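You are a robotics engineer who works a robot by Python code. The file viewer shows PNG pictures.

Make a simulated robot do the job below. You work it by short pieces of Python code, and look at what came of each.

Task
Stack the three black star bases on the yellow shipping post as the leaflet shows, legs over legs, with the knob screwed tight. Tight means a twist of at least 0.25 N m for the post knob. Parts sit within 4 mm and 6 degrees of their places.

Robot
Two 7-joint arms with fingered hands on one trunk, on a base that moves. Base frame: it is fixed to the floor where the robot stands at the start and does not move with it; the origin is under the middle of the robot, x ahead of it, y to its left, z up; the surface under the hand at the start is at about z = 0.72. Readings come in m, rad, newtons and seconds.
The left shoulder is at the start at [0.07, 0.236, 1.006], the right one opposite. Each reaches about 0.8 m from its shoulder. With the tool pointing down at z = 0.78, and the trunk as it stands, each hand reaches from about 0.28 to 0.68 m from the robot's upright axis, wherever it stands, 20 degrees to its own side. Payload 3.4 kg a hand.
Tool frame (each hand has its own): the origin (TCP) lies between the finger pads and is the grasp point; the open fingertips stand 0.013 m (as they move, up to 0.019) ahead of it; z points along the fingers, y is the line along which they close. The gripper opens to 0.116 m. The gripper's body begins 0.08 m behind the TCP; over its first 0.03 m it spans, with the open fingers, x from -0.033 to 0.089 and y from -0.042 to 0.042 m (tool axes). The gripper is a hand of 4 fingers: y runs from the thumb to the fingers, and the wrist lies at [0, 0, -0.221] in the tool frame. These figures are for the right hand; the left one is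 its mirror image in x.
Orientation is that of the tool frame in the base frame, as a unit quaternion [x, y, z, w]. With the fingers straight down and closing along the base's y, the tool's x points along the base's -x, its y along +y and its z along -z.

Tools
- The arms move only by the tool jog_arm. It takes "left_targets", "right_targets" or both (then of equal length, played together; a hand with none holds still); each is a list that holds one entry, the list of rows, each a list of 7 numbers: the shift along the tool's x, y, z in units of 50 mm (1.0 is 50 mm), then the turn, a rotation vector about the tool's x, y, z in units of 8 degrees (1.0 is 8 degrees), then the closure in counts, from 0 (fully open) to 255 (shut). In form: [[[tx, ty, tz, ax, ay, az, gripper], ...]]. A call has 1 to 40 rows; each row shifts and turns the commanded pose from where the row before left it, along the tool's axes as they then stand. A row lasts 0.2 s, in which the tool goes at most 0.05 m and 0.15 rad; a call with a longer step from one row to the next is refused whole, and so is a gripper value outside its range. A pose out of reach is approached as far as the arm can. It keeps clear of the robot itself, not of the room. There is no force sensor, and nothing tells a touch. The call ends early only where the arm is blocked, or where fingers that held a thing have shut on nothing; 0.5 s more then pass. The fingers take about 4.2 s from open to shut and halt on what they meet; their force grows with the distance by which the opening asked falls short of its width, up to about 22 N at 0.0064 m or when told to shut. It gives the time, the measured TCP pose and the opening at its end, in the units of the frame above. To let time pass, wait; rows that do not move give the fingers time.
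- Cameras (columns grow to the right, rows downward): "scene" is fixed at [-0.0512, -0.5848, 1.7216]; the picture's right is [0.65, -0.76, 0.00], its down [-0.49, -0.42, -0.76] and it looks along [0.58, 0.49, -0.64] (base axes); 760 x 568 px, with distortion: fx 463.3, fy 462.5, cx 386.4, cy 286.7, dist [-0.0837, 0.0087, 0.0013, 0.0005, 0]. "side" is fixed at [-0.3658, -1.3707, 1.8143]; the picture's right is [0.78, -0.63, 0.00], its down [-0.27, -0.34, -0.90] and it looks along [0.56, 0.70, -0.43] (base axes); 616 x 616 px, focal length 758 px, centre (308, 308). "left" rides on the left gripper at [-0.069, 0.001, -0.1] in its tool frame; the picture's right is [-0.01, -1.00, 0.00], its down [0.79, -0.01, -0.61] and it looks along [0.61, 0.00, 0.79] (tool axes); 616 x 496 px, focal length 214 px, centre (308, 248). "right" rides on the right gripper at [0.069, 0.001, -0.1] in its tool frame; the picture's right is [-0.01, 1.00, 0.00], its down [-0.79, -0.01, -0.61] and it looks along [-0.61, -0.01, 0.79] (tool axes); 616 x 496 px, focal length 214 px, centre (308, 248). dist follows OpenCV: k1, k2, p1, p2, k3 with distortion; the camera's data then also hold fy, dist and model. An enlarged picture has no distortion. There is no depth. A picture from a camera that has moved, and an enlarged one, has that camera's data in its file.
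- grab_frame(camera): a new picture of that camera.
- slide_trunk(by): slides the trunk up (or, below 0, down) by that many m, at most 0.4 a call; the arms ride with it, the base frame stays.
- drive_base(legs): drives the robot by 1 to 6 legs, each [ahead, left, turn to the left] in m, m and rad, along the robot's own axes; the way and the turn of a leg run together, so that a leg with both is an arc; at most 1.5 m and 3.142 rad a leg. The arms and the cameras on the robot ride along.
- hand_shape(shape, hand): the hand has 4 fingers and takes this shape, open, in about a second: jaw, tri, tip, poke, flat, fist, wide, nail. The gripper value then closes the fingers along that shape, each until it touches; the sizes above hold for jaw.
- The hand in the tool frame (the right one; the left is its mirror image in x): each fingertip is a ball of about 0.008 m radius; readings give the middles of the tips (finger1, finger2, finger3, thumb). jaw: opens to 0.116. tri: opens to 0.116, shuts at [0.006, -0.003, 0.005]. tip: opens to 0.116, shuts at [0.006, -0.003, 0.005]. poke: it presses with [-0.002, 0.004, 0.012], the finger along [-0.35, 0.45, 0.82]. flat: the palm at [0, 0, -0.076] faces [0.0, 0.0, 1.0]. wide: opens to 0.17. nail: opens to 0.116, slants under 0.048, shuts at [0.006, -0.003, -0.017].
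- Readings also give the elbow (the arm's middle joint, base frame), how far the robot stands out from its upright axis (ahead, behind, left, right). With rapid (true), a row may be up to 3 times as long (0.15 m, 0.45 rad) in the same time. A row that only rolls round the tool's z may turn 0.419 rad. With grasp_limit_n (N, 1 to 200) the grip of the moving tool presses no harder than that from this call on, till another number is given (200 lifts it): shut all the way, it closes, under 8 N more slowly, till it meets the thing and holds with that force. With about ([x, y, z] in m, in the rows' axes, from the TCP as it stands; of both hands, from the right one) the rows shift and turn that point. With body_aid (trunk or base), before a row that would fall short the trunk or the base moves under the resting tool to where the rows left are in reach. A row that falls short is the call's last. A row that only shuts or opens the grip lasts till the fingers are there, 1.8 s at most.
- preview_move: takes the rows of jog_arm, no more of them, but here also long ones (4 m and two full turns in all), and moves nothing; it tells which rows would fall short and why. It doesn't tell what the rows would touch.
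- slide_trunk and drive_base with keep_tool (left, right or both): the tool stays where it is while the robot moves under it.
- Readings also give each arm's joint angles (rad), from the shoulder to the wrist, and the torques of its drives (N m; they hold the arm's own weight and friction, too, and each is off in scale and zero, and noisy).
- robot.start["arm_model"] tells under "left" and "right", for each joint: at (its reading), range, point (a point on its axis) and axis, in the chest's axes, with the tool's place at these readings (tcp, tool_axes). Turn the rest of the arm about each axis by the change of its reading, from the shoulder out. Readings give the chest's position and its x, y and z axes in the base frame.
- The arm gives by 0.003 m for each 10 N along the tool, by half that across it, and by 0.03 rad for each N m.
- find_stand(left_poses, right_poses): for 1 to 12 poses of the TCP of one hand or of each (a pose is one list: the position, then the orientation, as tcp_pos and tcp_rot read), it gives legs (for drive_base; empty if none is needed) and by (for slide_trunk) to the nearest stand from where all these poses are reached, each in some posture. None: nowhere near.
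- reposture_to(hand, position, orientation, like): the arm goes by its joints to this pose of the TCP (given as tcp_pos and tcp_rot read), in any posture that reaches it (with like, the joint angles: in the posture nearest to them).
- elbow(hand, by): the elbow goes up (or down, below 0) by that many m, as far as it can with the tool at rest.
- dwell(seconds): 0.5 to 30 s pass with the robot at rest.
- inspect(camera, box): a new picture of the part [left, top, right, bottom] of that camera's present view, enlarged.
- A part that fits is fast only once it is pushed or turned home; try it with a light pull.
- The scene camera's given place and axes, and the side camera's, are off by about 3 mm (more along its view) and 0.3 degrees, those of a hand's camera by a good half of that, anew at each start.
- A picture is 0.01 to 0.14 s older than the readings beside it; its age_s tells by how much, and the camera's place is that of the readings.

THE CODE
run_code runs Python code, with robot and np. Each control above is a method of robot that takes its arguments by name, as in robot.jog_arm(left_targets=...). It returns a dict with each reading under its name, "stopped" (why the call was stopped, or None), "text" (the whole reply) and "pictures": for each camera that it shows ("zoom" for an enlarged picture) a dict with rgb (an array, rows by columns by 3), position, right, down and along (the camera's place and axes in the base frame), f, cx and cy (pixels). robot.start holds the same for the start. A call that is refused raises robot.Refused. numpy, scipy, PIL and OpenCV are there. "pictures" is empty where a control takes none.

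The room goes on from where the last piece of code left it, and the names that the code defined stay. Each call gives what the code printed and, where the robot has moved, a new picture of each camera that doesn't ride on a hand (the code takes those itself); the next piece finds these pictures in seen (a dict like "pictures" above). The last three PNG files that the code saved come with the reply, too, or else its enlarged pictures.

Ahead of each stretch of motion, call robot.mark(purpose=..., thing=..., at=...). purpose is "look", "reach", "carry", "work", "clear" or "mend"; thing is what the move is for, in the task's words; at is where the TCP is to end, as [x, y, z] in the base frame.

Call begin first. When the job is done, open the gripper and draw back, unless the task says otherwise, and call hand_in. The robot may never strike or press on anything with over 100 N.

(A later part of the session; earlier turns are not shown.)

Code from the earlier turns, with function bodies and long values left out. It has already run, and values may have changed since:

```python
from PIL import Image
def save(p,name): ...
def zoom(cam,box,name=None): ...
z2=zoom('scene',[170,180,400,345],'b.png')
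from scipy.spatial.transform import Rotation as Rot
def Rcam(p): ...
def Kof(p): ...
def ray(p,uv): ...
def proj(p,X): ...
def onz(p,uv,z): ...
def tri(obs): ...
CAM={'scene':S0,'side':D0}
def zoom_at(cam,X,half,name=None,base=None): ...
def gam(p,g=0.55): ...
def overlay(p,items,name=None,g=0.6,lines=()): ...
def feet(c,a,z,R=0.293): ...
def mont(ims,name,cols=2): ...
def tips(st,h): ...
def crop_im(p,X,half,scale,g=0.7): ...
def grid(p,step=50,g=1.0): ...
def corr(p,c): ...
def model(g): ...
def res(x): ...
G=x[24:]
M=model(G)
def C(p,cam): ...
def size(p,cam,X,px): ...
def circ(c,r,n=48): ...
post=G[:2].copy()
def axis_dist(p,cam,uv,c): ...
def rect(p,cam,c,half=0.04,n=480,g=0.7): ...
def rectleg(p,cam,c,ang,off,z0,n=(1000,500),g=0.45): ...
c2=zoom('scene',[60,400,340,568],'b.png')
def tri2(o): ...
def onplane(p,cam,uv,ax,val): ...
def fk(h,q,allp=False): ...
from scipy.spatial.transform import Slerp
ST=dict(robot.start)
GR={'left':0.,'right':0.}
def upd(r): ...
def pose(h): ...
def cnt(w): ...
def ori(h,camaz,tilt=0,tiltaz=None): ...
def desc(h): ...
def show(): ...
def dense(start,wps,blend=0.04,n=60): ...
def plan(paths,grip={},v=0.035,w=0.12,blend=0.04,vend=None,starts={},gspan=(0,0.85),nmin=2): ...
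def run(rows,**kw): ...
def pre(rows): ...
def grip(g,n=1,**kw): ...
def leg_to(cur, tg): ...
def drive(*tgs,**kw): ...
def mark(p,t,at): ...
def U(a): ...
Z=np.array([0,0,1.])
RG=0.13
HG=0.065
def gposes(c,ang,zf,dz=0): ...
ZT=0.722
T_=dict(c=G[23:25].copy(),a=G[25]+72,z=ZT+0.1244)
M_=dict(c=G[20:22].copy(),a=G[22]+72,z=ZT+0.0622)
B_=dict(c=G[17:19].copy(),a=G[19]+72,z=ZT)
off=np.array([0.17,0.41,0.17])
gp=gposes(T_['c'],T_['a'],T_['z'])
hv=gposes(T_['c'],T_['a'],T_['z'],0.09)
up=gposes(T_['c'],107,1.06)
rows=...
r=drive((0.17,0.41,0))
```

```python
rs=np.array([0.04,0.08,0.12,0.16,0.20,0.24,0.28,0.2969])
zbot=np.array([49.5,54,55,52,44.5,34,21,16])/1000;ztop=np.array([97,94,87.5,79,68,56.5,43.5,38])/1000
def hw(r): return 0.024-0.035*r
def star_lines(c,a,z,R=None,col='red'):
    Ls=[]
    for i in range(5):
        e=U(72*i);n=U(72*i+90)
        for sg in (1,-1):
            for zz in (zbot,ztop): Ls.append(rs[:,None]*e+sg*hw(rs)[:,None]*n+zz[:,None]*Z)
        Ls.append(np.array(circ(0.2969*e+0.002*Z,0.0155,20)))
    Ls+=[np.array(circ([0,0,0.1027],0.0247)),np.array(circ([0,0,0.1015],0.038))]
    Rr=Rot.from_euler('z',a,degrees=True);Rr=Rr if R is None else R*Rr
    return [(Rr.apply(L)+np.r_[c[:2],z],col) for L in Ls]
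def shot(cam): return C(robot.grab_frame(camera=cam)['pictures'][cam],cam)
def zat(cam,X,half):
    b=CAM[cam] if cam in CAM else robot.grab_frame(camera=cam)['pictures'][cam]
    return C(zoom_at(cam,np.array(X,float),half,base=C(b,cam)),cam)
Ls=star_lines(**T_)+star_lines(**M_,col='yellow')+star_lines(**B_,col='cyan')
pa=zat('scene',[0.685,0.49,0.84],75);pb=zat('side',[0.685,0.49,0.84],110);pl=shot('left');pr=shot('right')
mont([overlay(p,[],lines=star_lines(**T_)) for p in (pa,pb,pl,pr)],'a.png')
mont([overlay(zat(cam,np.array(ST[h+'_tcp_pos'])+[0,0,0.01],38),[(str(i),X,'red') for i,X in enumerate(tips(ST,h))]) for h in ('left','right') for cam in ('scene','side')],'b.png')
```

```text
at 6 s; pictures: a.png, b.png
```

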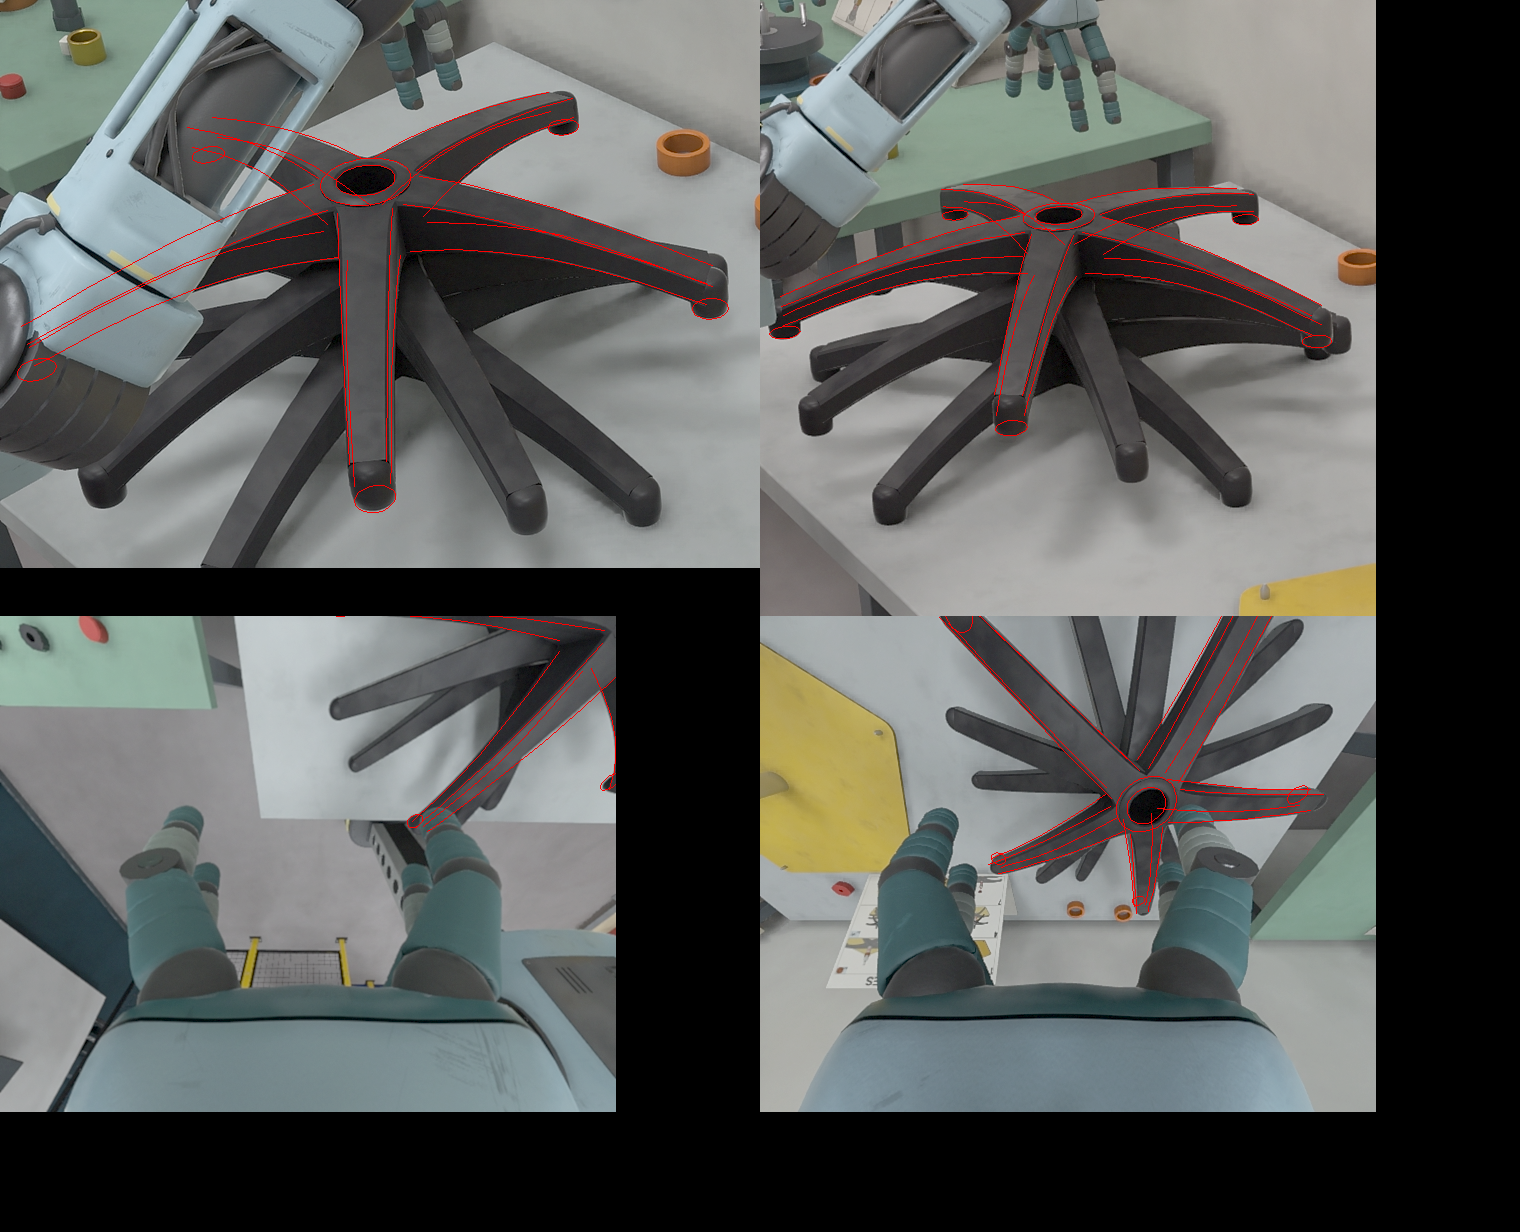

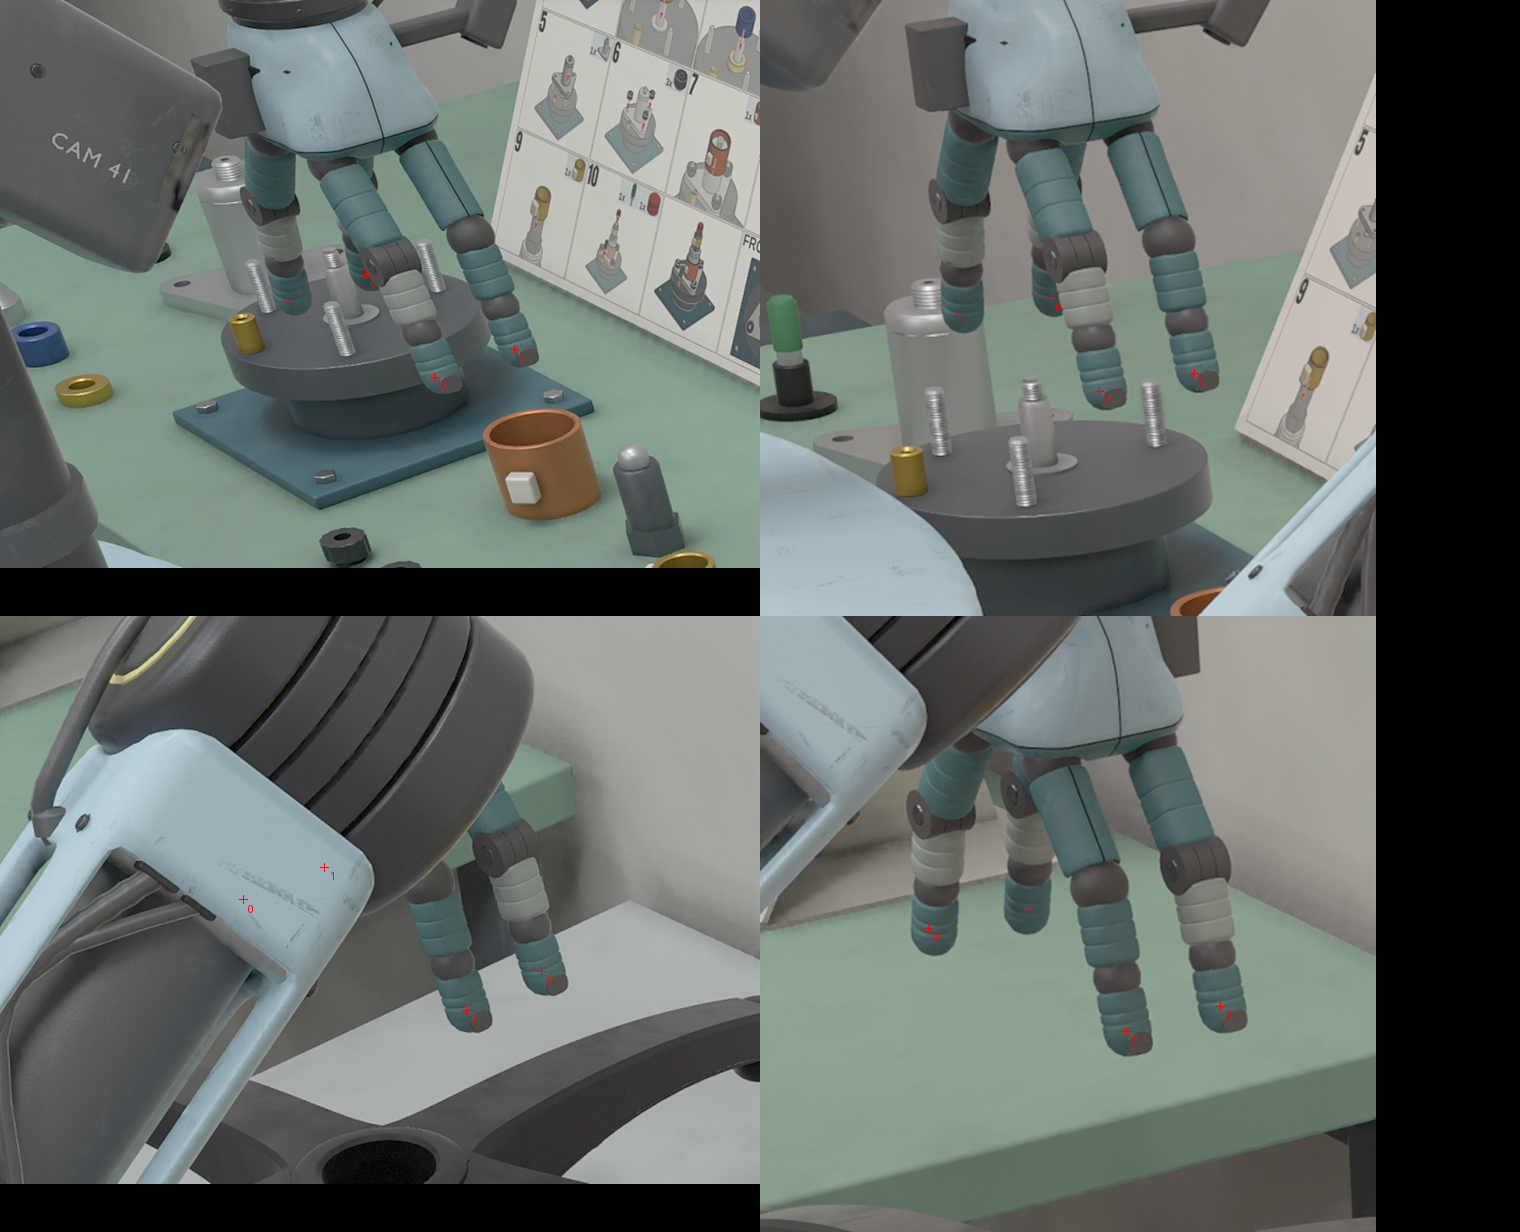

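```python
rr1=zoom('right',[295,270,385,320]);rr2=zoom('right',[335,145,440,235]);rr3=zoom('right',[0,100,170,290])
hv=gposes(T_['c'],T_['a'],T_['z'],0.05)
rows=plan({h:[hv[h]] for h in hv},grip={h:cnt(0.07) for h in hv});pre(rows)
r=run(rows);show();print(hv['left'][0],hv['right'][0])
pl=shot('left');pr=shot('right')
mont([overlay(p,[],lines=star_lines(**T_)) for p in (pl,pr)],'a.png')
mont([Image.fromarray(gam(p,0.7)) for p in (rr1,rr2,rr3)],'b.png')
```

```text
15 rows: every row is in reach
left fingertips at the last pose, as now bent (base frame): [[0.632, 0.646, 0.958], [0.628, 0.609, 0.958], [0.76, 0.597, 0.958], [0.763, 0.635, 0.958]]
right fingertips at the last pose, as now bent (base frame): [[0.537, 0.422, 0.955], [0.562, 0.451, 0.955], [0.662, 0.365, 0.956], [0.637, 0.336, 0.956]]
t 10.7 stopped None base [0.1673, 0.4037, -0.006] chest [0.171, 0.4035, 1.1752]
left: [0.6975 0.6211 0.9644] camaz 85.1 z [ 0.0029  0.0027 -1.    ] gap 0.0717 q [-0.99  2.54  0.76  1.55 -1.06  1.18  0.57] elbow [0.45  0.775 1.287] tq [12.71, 2.32, 5.42, -2.4, -0.01, 0.0, -0.06]
right: [0.5993 0.3952 0.9612] camaz -131.1 z [ 0.0045 -0.0002 -1.    ] gap 0.0702 q [ 2.03  0.22 -2.05  1.69  2.   -1.19 -1.16] elbow [0.484 0.128 1.283] tq [10.67, 0.78, 4.1, -2.07, -0.08, 0.03, -0.1]
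[0.6965 0.6227 0.9614] [0.5998 0.3951 0.9614]
at 11 s; pictures: scene, side, a.png, b.png
```

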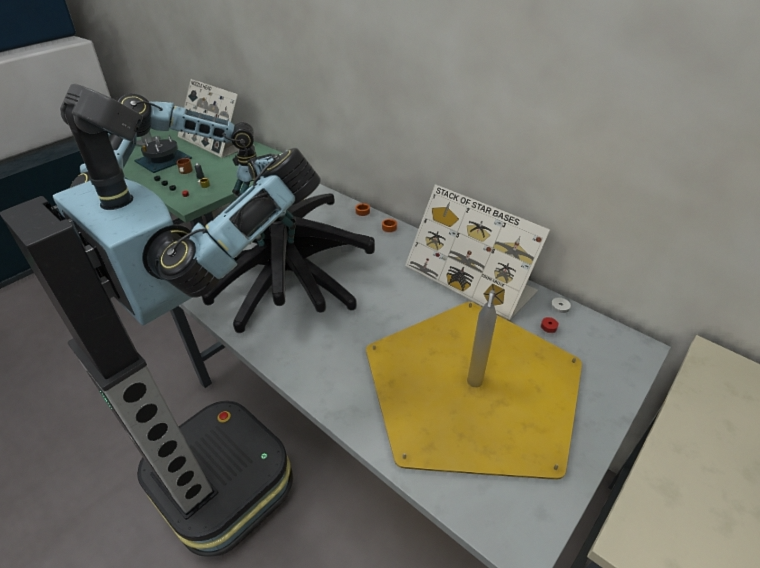

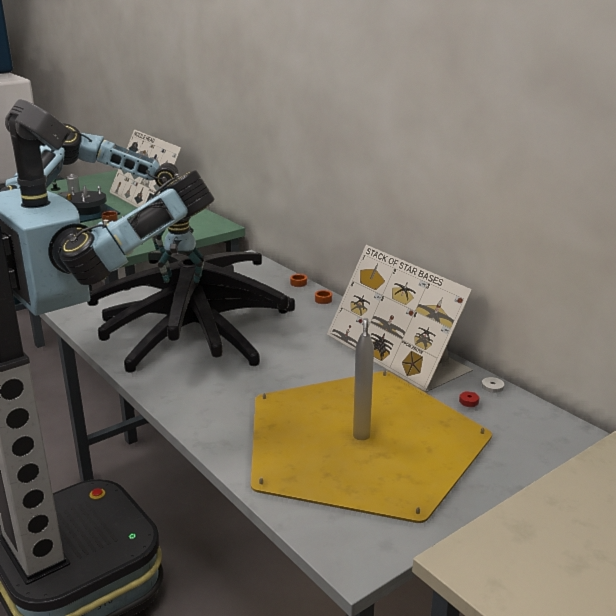

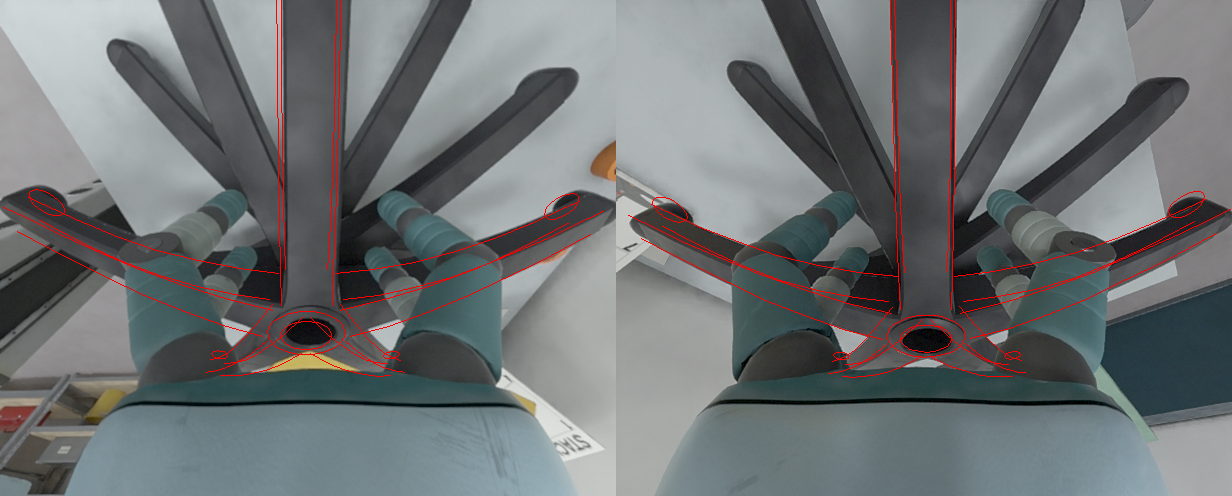

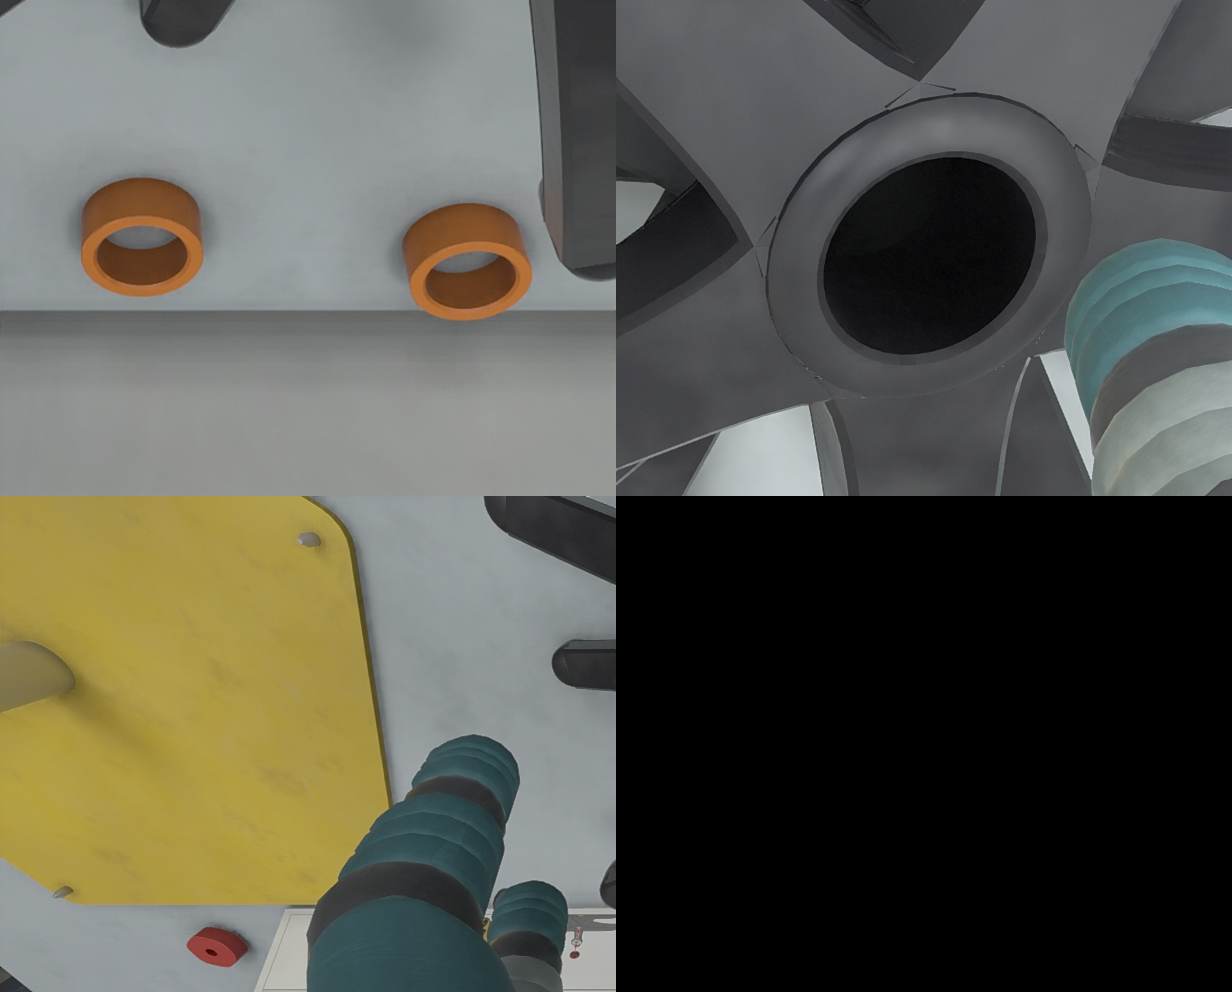

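```python
ST1=dict(ST);H1={}
ims=[]
for h in ('left','right'):
    H1[h]=zoom(h,[190,175,430,368]);ims.append(overlay(C(H1[h],h),[(str(i),X,'red') for i,X in enumerate(tips(ST,h))]+[('h',M['hub'],'red')]).resize((924,744),Image.BICUBIC))
    print(ST[h+'_fingertips'])
    p,R=pose(h);print(R.inv().apply(H1[h]['position']-p),R.inv().apply(Rcam(H1[h])))
mont(ims,'a.png')
```

```text
[[-0.0188, 0.0434, 0.0047], [0.0191, 0.0435, 0.005], [0.0194, -0.0441, 0.0048], [-0.0195, -0.0428, 0.0051]]
[-0.0677  0.0022 -0.1   ] [[-0.008  -0.9999  0.0004]
 [ 0.795  -0.0066 -0.6066]
 [ 0.6066 -0.0045  0.795 ]]
[[0.0194, 0.0431, 0.0047], [-0.019, 0.0436, 0.0052], [-0.0193, -0.0427, 0.0052], [0.0194, -0.0437, 0.0051]]
[ 0.0681 -0.0005 -0.1008] [[-0.0088  0.9999 -0.0018]
 [-0.796  -0.0081 -0.6051]
 [-0.6051 -0.0039  0.7961]]
at 11 s; pictures: a.png
```

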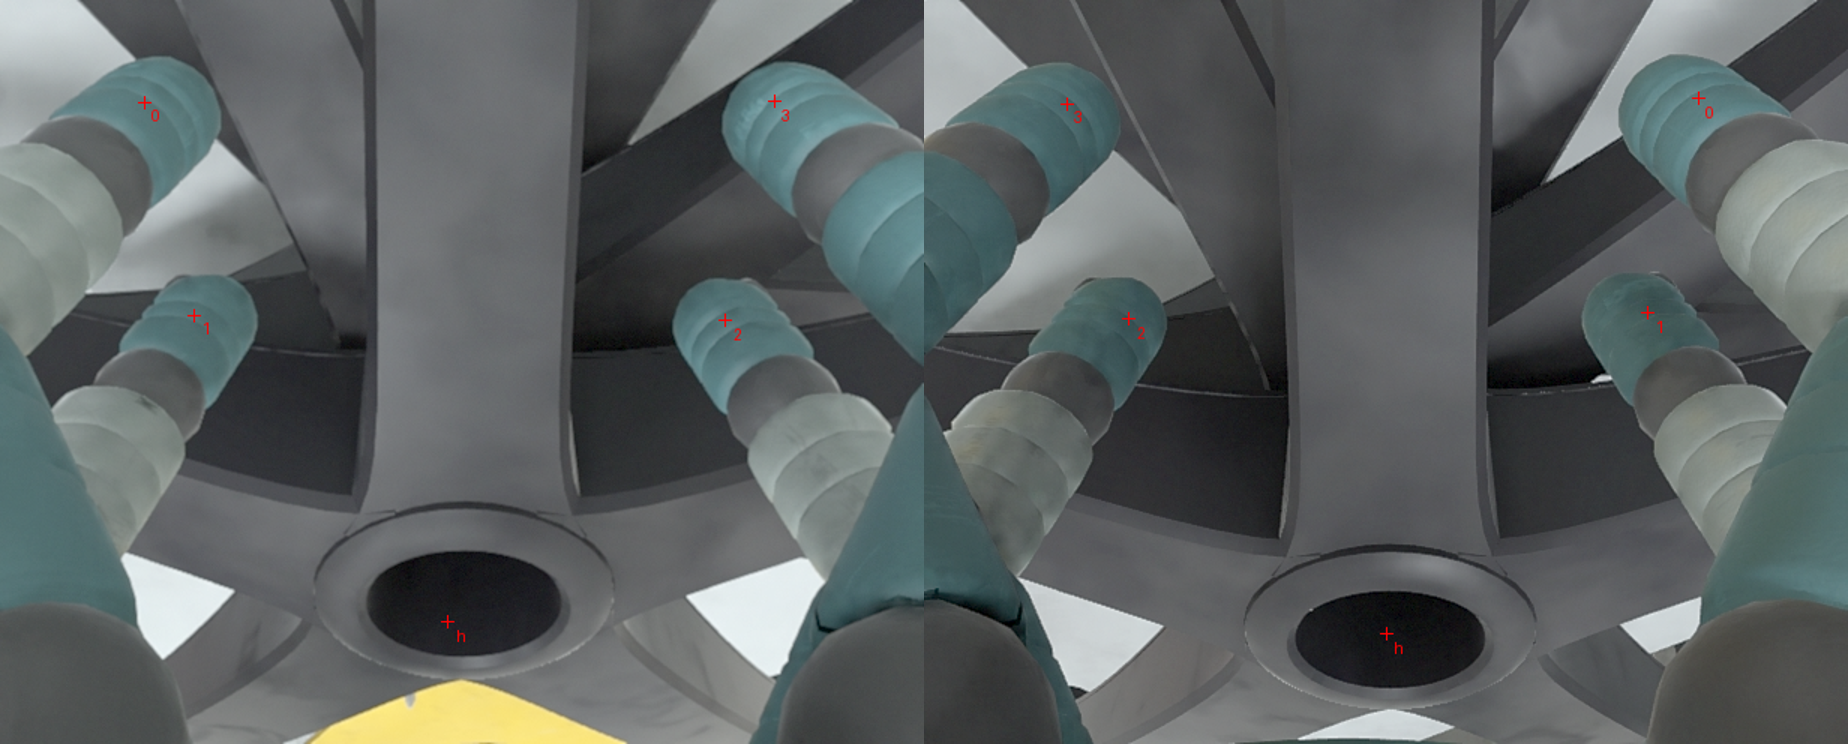

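```python
def rel(h,d=(0,0,0),dt=(0,0,0)):
    p,R=pose(h);return (p+np.array(d)+R.apply(dt),R)
r=run(plan({'left':[rel('left',(0,0,-0.05),(0,-0.001,0))],'right':[rel('right',(0,0,-0.044),(0,0.002,0))]},grip={'left':cnt(0.056),'right':cnt(0.056)},v=0.02));show()
r=grip({'left':255,'right':255});show()
print(ST['left_fingertips'],ST['right_fingertips'])
pl=shot('left');pr=shot('right')
mont([overlay(p,[],lines=star_lines(**T_)) for p in (pl,pr)]+[overlay(zat(c,M['hub'],60),[]) for c in CAM],'a.png')
```

```text
t 12.3 stopped None base [0.1673, 0.4037, -0.006] chest [0.1712, 0.4036, 1.1752]
left: [0.6985 0.6218 0.9128] camaz 85.1 z [ 0.0029  0.0027 -1.    ] gap 0.0562 q [-1.08  2.56  0.72  1.54 -1.09  1.07  0.58] elbow [0.466 0.768 1.27 ] tq [12.47, 1.59, 5.17, -2.46, -0.04, -0.03, -0.1]
right: [0.5986 0.3937 0.9161] camaz -131.1 z [ 0.0045 -0.0002 -1.    ] gap 0.0562 q [ 1.95  0.2  -2.09  1.69  1.92 -1.12 -1.12] elbow [0.493 0.132 1.264] tq [10.92, 0.85, 4.47, -1.69, -0.03, -0.04, -0.11]
t 14.1 stopped None base [0.1673, 0.4037, -0.006] chest [0.1713, 0.4036, 1.1755]
left: [0.6988 0.622  0.9126] camaz 84.9 z [ 0.  0. -1.] gap 0.037 q [-1.08  2.56  0.72  1.54 -1.09  1.07  0.58] elbow [0.466 0.768 1.27 ] tq [12.51, 1.49, 5.48, -1.98, 0.2, 0.12, -0.08]
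right: [0.5987 0.3939 0.916 ] camaz -131.0 z [ 0.0018  0.0008 -1.    ] gap 0.0365 q [ 1.95  0.2  -2.09  1.69  1.92 -1.11 -1.12] elbow [0.496 0.133 1.266] tq [11.86, 1.56, 4.8, -1.66, -0.15, 0.24, -0.02]
[[-0.0188, 0.0247, 0.0037], [0.0195, 0.027, 0.005], [0.0191, -0.0281, 0.0051], [-0.0194, -0.0242, 0.0036]] [[0.0189, 0.0242, 0.0049], [-0.0199, 0.0261, 0.0038], [-0.0195, -0.0261, 0.0043], [0.0195, -0.0242, 0.0039]]
at 14 s; pictures: scene, side, a.png
```

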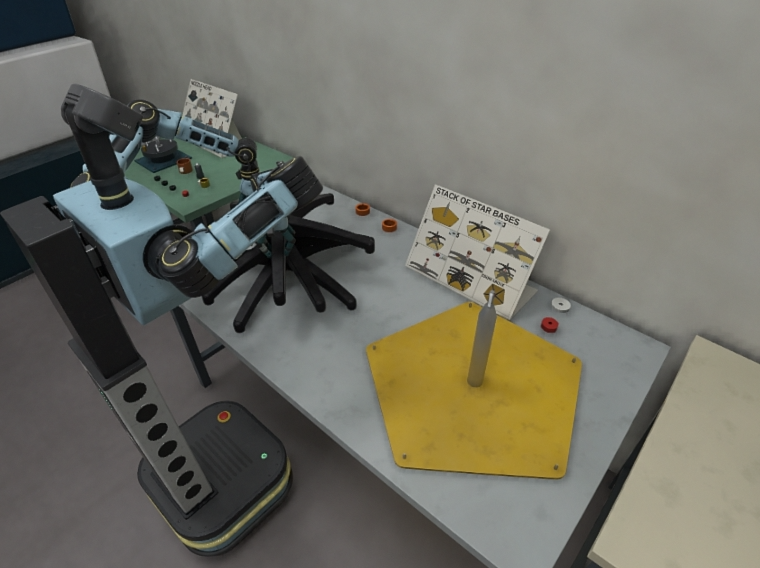

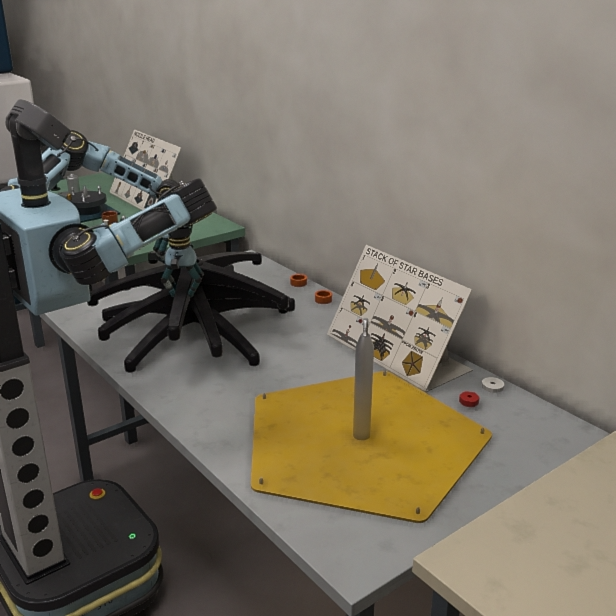

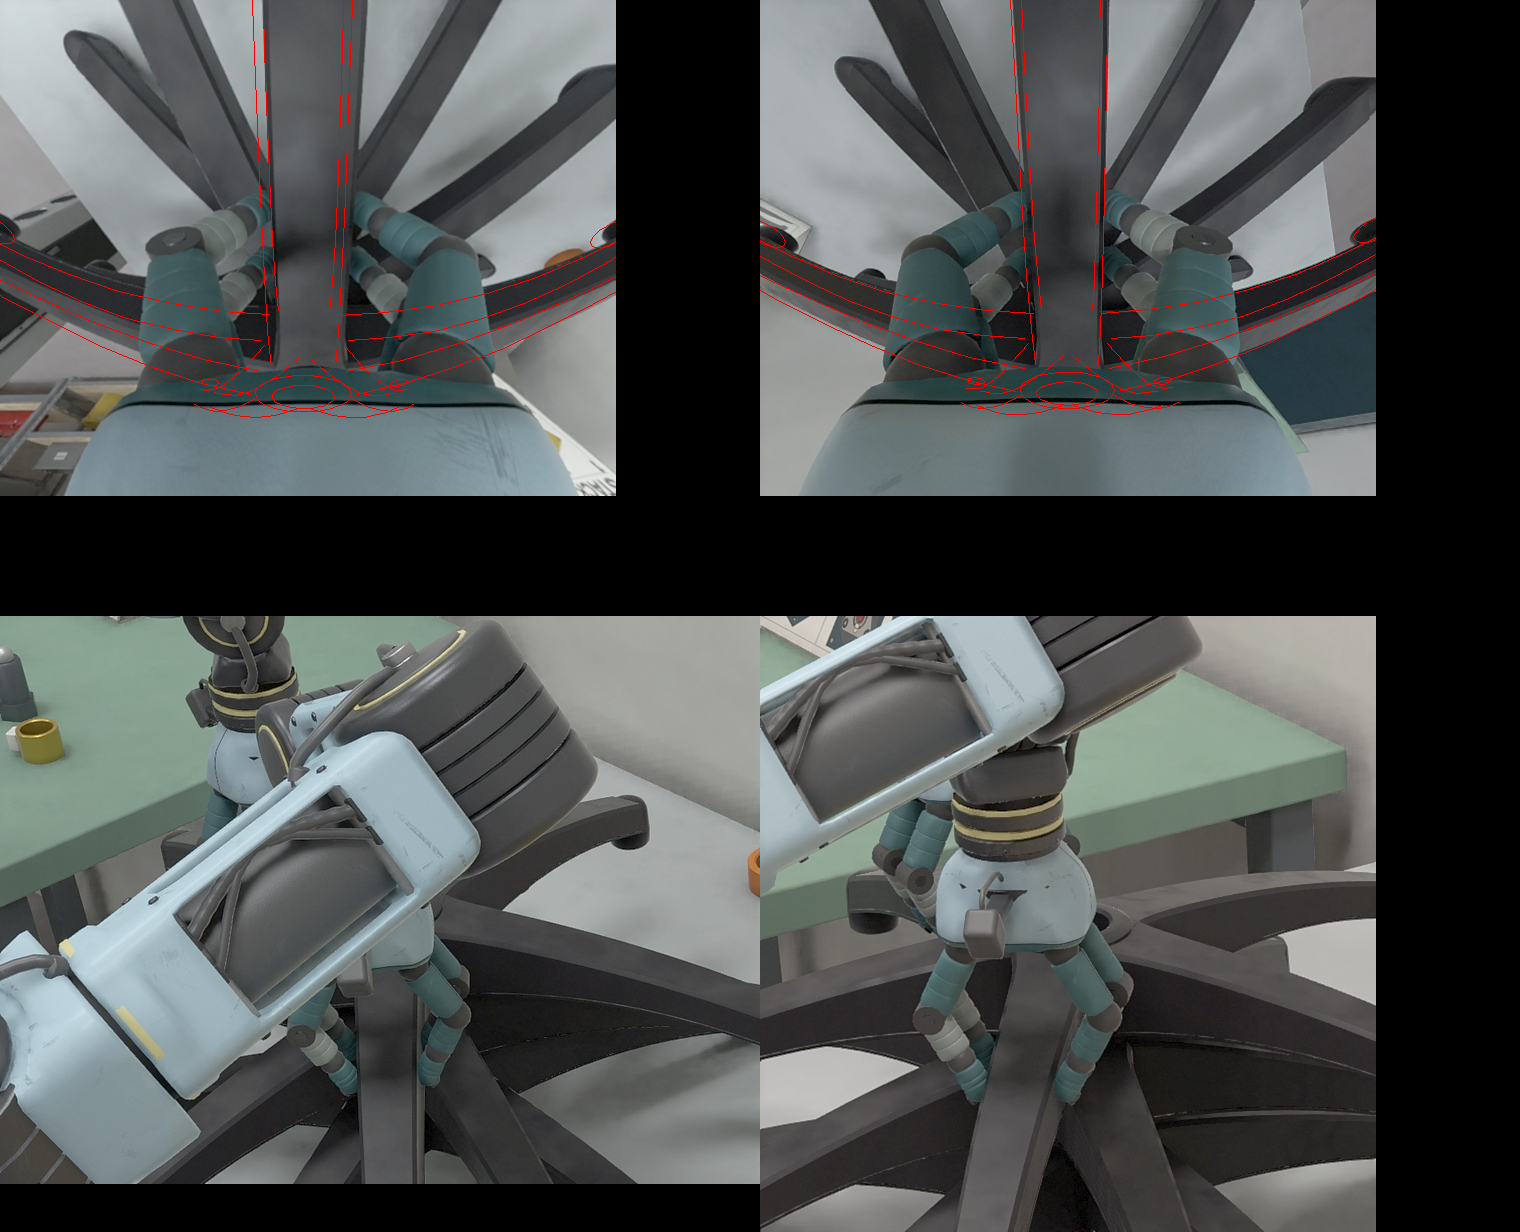

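```python
def both(c,wps,v=0.025,w=0.05,blend=0.03,vend=None):
    """rigid move of both hands; c pivot; wps: list of (shift of pivot, Rotation about pivot)"""
    c=np.array(c,float);GR['o']=0
    rows=plan({'o':[(c+np.array(d,float),R) for d,R in wps]},starts={'o':(c,Rot.identity())},v=v,w=w,blend=blend,vend=vend)['o_targets'][0]
    Ps=[(c,Rot.identity())]
    for r in rows:
        p,R=Ps[-1];Ps.append((p+R.apply(np.array(r[:3])*0.05),R*Rot.from_rotvec(np.radians(np.array(r[3:6])*8))))
    out={}
    for h in ('left','right'):
        p0,R0_=pose(h);Q=[(p+R.apply(p0-c),R*R0_) for p,R in Ps]
        out[h+'_targets']=[[[float(x) for x in np.r_[a[1].inv().apply(b[0]-a[0])/0.05,np.degrees((a[1].inv()*b[1]).as_rotvec())/8,GR[h]]] for a,b in zip(Q[:-1],Q[1:])]]
    return out
I3=Rot.identity()
def Rz(a): return Rot.from_euler('z',a,degrees=True)
STg=dict(ST);PA=G[2]+72;ZP=0.728
mark('carry','first black star base',gposes(post,PA,ZP)['right'][0])
r=run(both(M['hub'],[((0,0,0.03),I3)],v=0.012));show()
print(ST['left_fingertips'],ST['right_fingertips'])
Lk=star_lines(T_['c'],T_['a'],T_['z']+0.03)
mont([overlay(zat('scene',[0.685,0.49,0.87],75),[],lines=Lk),overlay(zat('side',[0.685,0.49,0.87],110),[],lines=Lk)],'a.png')
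```

```text
Traceback (most recent call last):
  File "code25", line 18, in <module>
    r=run(both(M['hub'],[((0,0,0.03),I3)],v=0.012));show()
          ~~~~^^^^^^^^^^^^^^^^^^^^^^^^^^^^^^^^^^^^
  File "code25", line 5, in both
    rows=plan({'o':[(c+np.array(d,float),R) for d,R in wps]},starts={'o':(c,Rot.identity())},v=v,w=w,blend=blend,vend=vend)['o_targets'][0]
         ~~~~^^^^^^^^^^^^^^^^^^^^^^^^^^^^^^^^^^^^^^^^^^^^^^^^^^^^^^^^^^^^^^^^^^^^^^^^^^^^^^^^^^^^^^^^^^^^^^^^^^^^^^^^^^^^^^
  File "code18", line 35, in plan
    D={h:dense(starts.get(h,pose(h)),wp,blend) for h,wp in paths.items()};s=next(iter(D.values()))[0]
                            ~~~~^^^
  File "code18", line 11, in pose
    def pose(h): return np.array(ST[h+'_tcp_pos'],float),Rot.from_quat(ST[h+'_tcp_rot'])
                                 ~~^^^^^^^^^^^^^^
KeyError: 'o_tcp_pos'
at 14 s; pictures: none, as the robot has not moved
```

```python
ST['o_tcp_pos']=[0,0,0];ST['o_tcp_rot']=[0,0,0,1]
r=run(both(M['hub'],[((0,0,0.03),I3)],v=0.012));show()
print(ST['left_fingertips'],ST['right_fingertips'])
Lk=star_lines(T_['c'],T_['a'],T_['z']+0.03)
mont([overlay(zat('scene',[0.685,0.49,0.87],75),[],lines=Lk),overlay(zat('side',[0.685,0.49,0.87],110),[],lines=Lk)],'a.png')
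```

```text
t 16.5 stopped None base [0.1673, 0.4037, -0.006] chest [0.1741, 0.4032, 1.176]
left: [0.6967 0.6215 0.9412] camaz 84.9 z [-0.0069  0.0046 -1.    ] gap 0.0372 q [-1.02  2.55  0.73  1.55 -1.05  1.14  0.57] elbow [0.455 0.771 1.283] tq [16.72, 2.41, 8.28, -3.33, 0.17, -0.48, 0.05]
right: [0.5973 0.3941 0.9452] camaz -131.2 z [-0.0069  0.0056 -1.    ] gap 0.0365 q [ 2.01  0.22 -2.06  1.71  1.98 -1.16 -1.14] elbow [0.488 0.129 1.283] tq [14.14, 1.82, 6.75, -2.29, -0.29, 0.35, -0.04]
[[-0.0188, 0.0247, 0.0037], [0.0195, 0.027, 0.005], [0.0191, -0.0281, 0.0051], [-0.0194, -0.0242, 0.0036]] [[0.0191, 0.0243, 0.0037], [-0.0199, 0.0261, 0.0038], [-0.0193, -0.0257, 0.0054], [0.0195, -0.0242, 0.0039]]
at 17 s; pictures: scene, side, a.png
```

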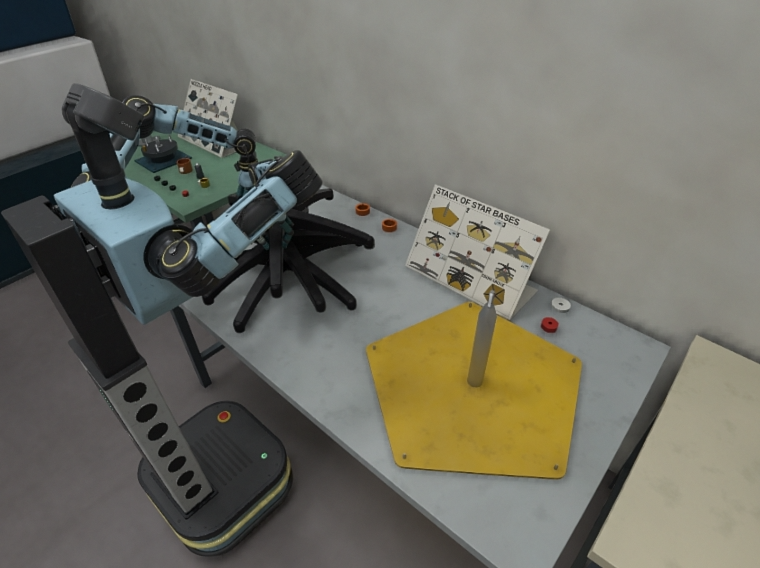

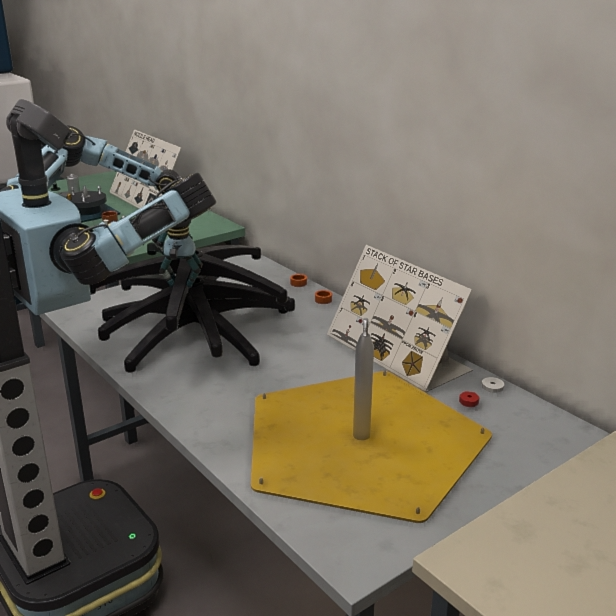

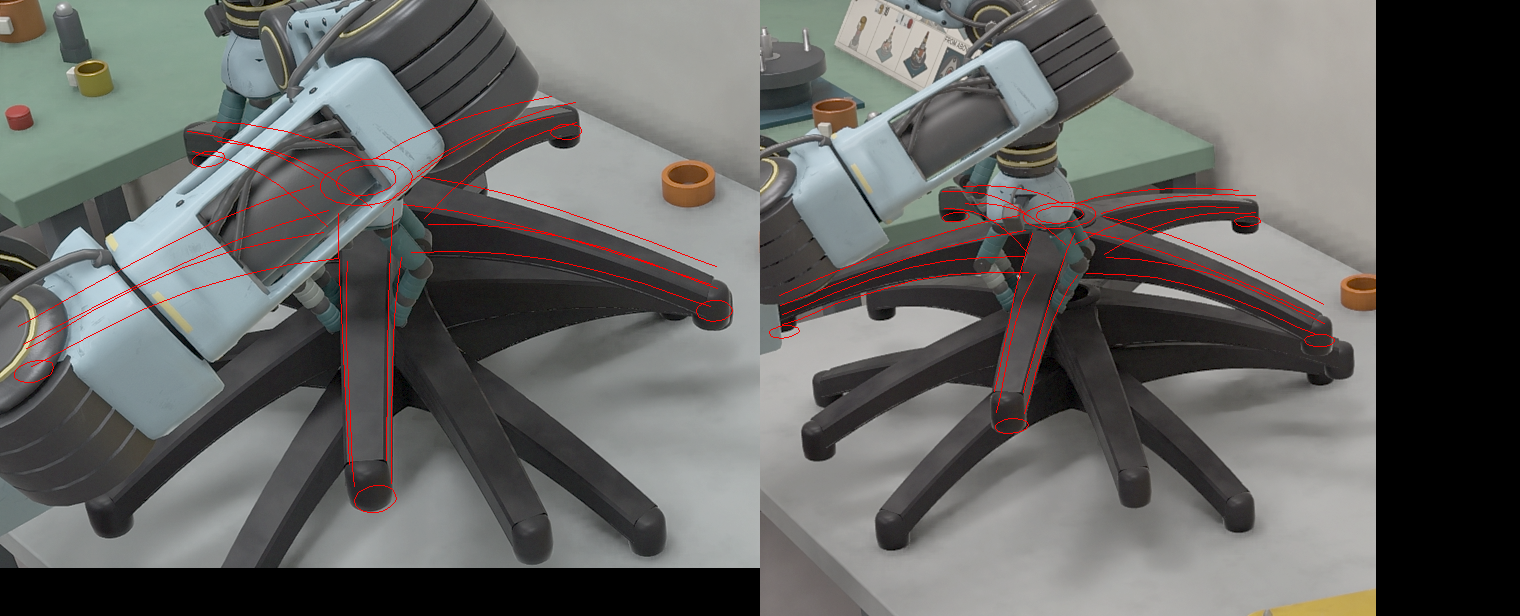

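```python
def Ry(a): return Rot.from_euler('y',a,degrees=True)
c=M['hub']+[0,0,0.027]
rows=both(c,[((0,-0.01,0.06),Rz(3)),((0.01,-0.09,0.20),Ry(-1.5)*Rz(22))],v=0.025,w=0.06)
r=pre(rows)
if 'every row' in r['text']:
    r=run(rows);show()
    print(ST['left_fingertips'],ST['right_fingertips'])
    hubc=c+[0.01,-0.09,0.2]
    Lk=star_lines(hubc,PA,hubc[2]-0.1027)
    pa=zat('scene',hubc-0.05*Z,85);pb=zat('side',hubc-0.05*Z,120)
    mont([overlay(pa,[],lines=Lk),overlay(pb,[],lines=Lk)],'a.png')
```

```text
11 rows: left hand would fall short: row 11 (row 11: joint 1, 2 at its end (1 is at the shoulder); short by 0.011 m and 0.017 rad; another posture of the arm reaches the last pose; with body_aid the robot looks for a place from which the rows are in reach)
left fingertips at the last pose, as now bent (base frame): [[0.628, 0.538, 1.137], [0.637, 0.501, 1.136], [0.69, 0.517, 1.137], [0.676, 0.553, 1.138]]
right fingertips at the last pose, as now bent (base frame): [[0.622, 0.27, 1.142], [0.632, 0.307, 1.142], [0.682, 0.29, 1.142], [0.667, 0.255, 1.143]]
at 17 s; pictures: scene, side
```

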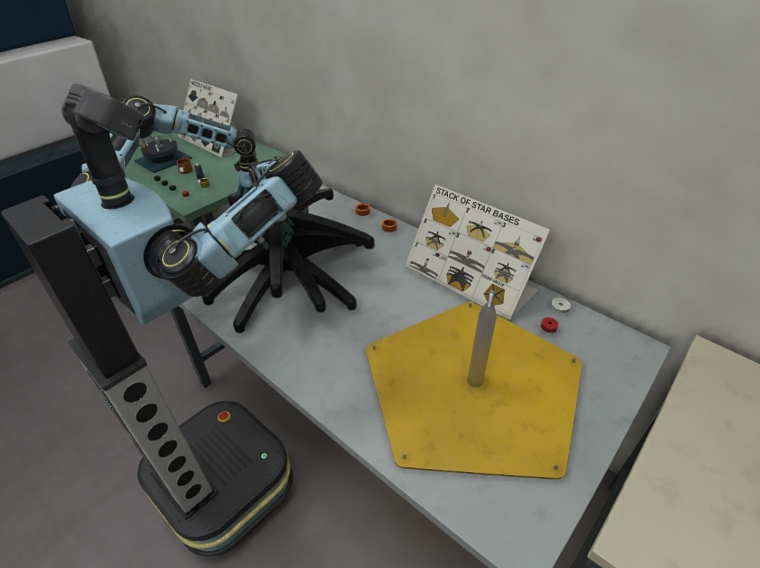

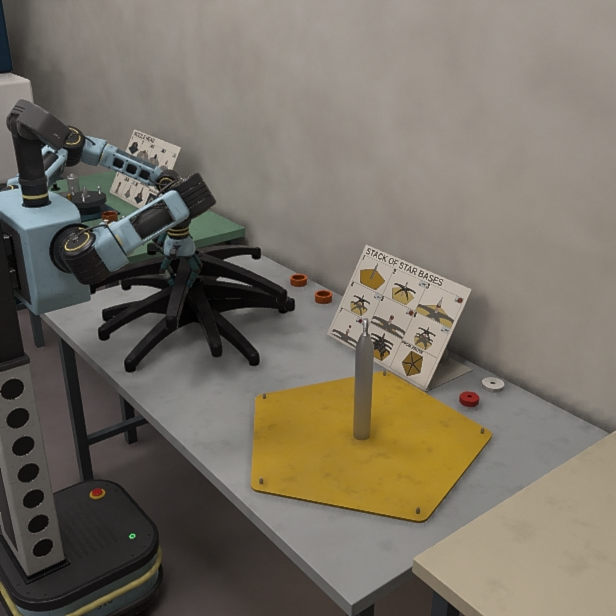

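```python
def Rax(az,a): return Rot.from_rotvec(U(az)*np.radians(a))
Rf=Rax(100,-1.5)*Rz(32)
rows=both(c,[((0,0,0.06),Rz(4)),((-0.01,0,0.20),Rf),((-0.01,0,-0.02),Rf),((0.005,-0.02,-0.02),Rf),((0.005,-0.02,0.2),Rf)],v=0.03,w=0.08,blend=0.001)
r=pre(rows)
b1=zoom('scene',[110,390,320,565],'a.png');b2=zoom('side',[335,580,385,616],'b.png')
```

```text
26 rows: every row is in reach
left fingertips at the last pose, as now bent (base frame): [[0.601, 0.594, 1.136], [0.616, 0.559, 1.135], [0.665, 0.584, 1.137], [0.645, 0.617, 1.137]]
right fingertips at the last pose, as now bent (base frame): [[0.641, 0.33, 1.142], [0.645, 0.368, 1.142], [0.696, 0.36, 1.142], [0.689, 0.322, 1.143]]
at 17 s; pictures: scene, side, a.png, b.png
```

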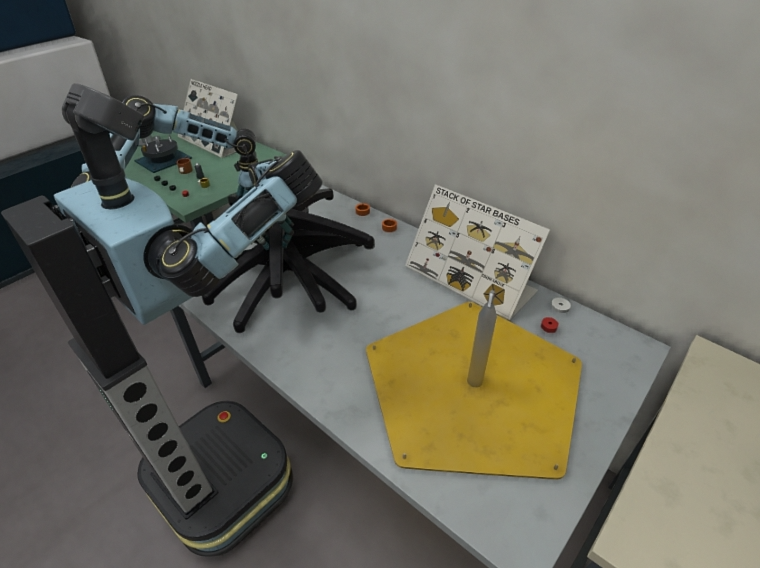

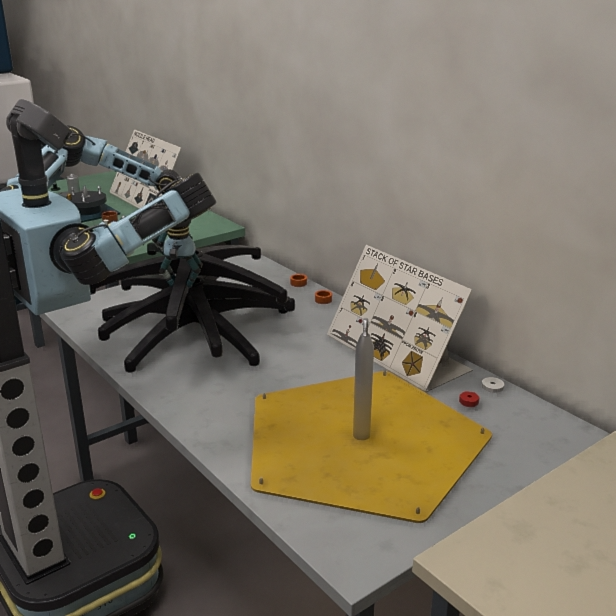

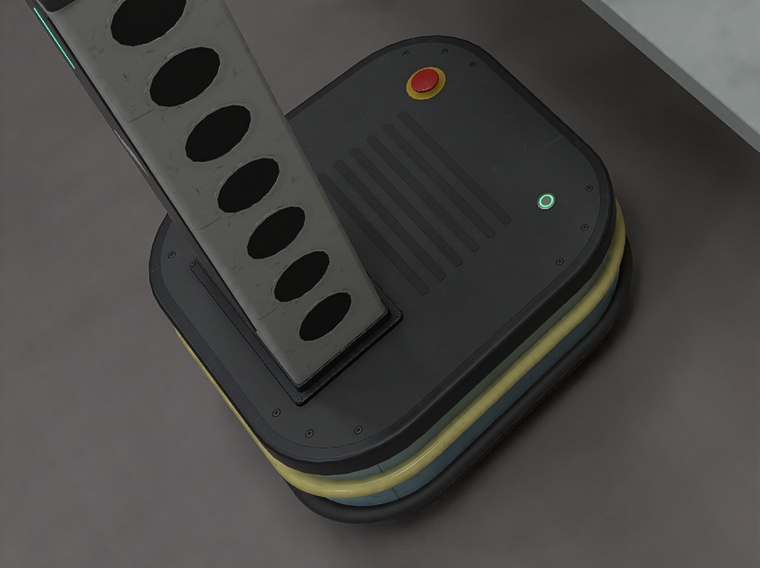

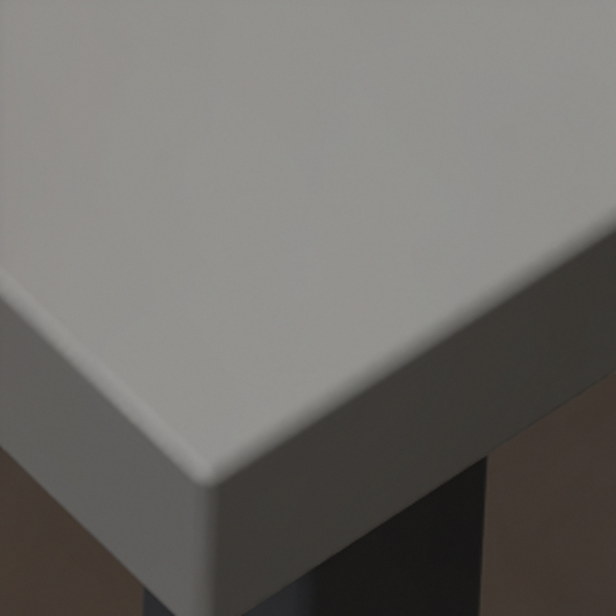

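```python
print([onz(C(b1,'scene'),u,0.04)-[0.169,0.404,0] for u in[(632,280),(600,345),(420,505),(350,522)]])
r=run(both(c,[((0,0,0.06),Rz(4)),((-0.01,0,0.20),Rf)],v=0.025,w=0.07));show()
hubc=c+[-0.01,0,0.2]
if not r['stopped']:
    b=np.array(ST['robot x, y, heading']);o=Rz(-10).apply(np.r_[hubc[:2]-b[:2],0])
    print(post-o[:2])
    Lk=star_lines(hubc,117,hubc[2]-0.1027)
    pa=zat('scene',hubc-0.05*Z,95);pb=zat('side',hubc-0.05*Z,125)
    mont([overlay(pa,[],lines=Lk),overlay(pb,[],lines=Lk)],'a.png')
```

```text
[array([ 0.1894, -0.1724,  0.04  ]), array([ 0.1104, -0.2051,  0.04  ]), array([-0.1354, -0.1897,  0.04  ]), array([-0.1958, -0.1451,  0.04  ])]
t 19.4 stopped None base [0.1673, 0.4037, -0.006] chest [0.1736, 0.4032, 1.1759]
left: [0.616  0.609  1.1412] camaz 117.1 z [ 0.0233 -0.0002 -0.9997] gap 0.0372 q [-0.54  2.41  0.86  1.76 -0.88  1.53  1.24] elbow [0.372 0.802 1.355] tq [12.91, 4.13, 8.91, -4.81, 0.43, -0.99, -0.06]
right: [0.654  0.3644 1.1461] camaz -98.9 z [ 0.0156  0.0002 -0.9999] gap 0.0367 q [ 2.17  0.25 -1.8   1.31  2.13 -1.66 -1.98] elbow [0.464 0.121 1.325] tq [14.87, -0.14, 7.2, -3.25, 0.33, 0.91, -0.02]
[ 0.1825 -0.2611]
at 19 s; pictures: scene, side, a.png
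```

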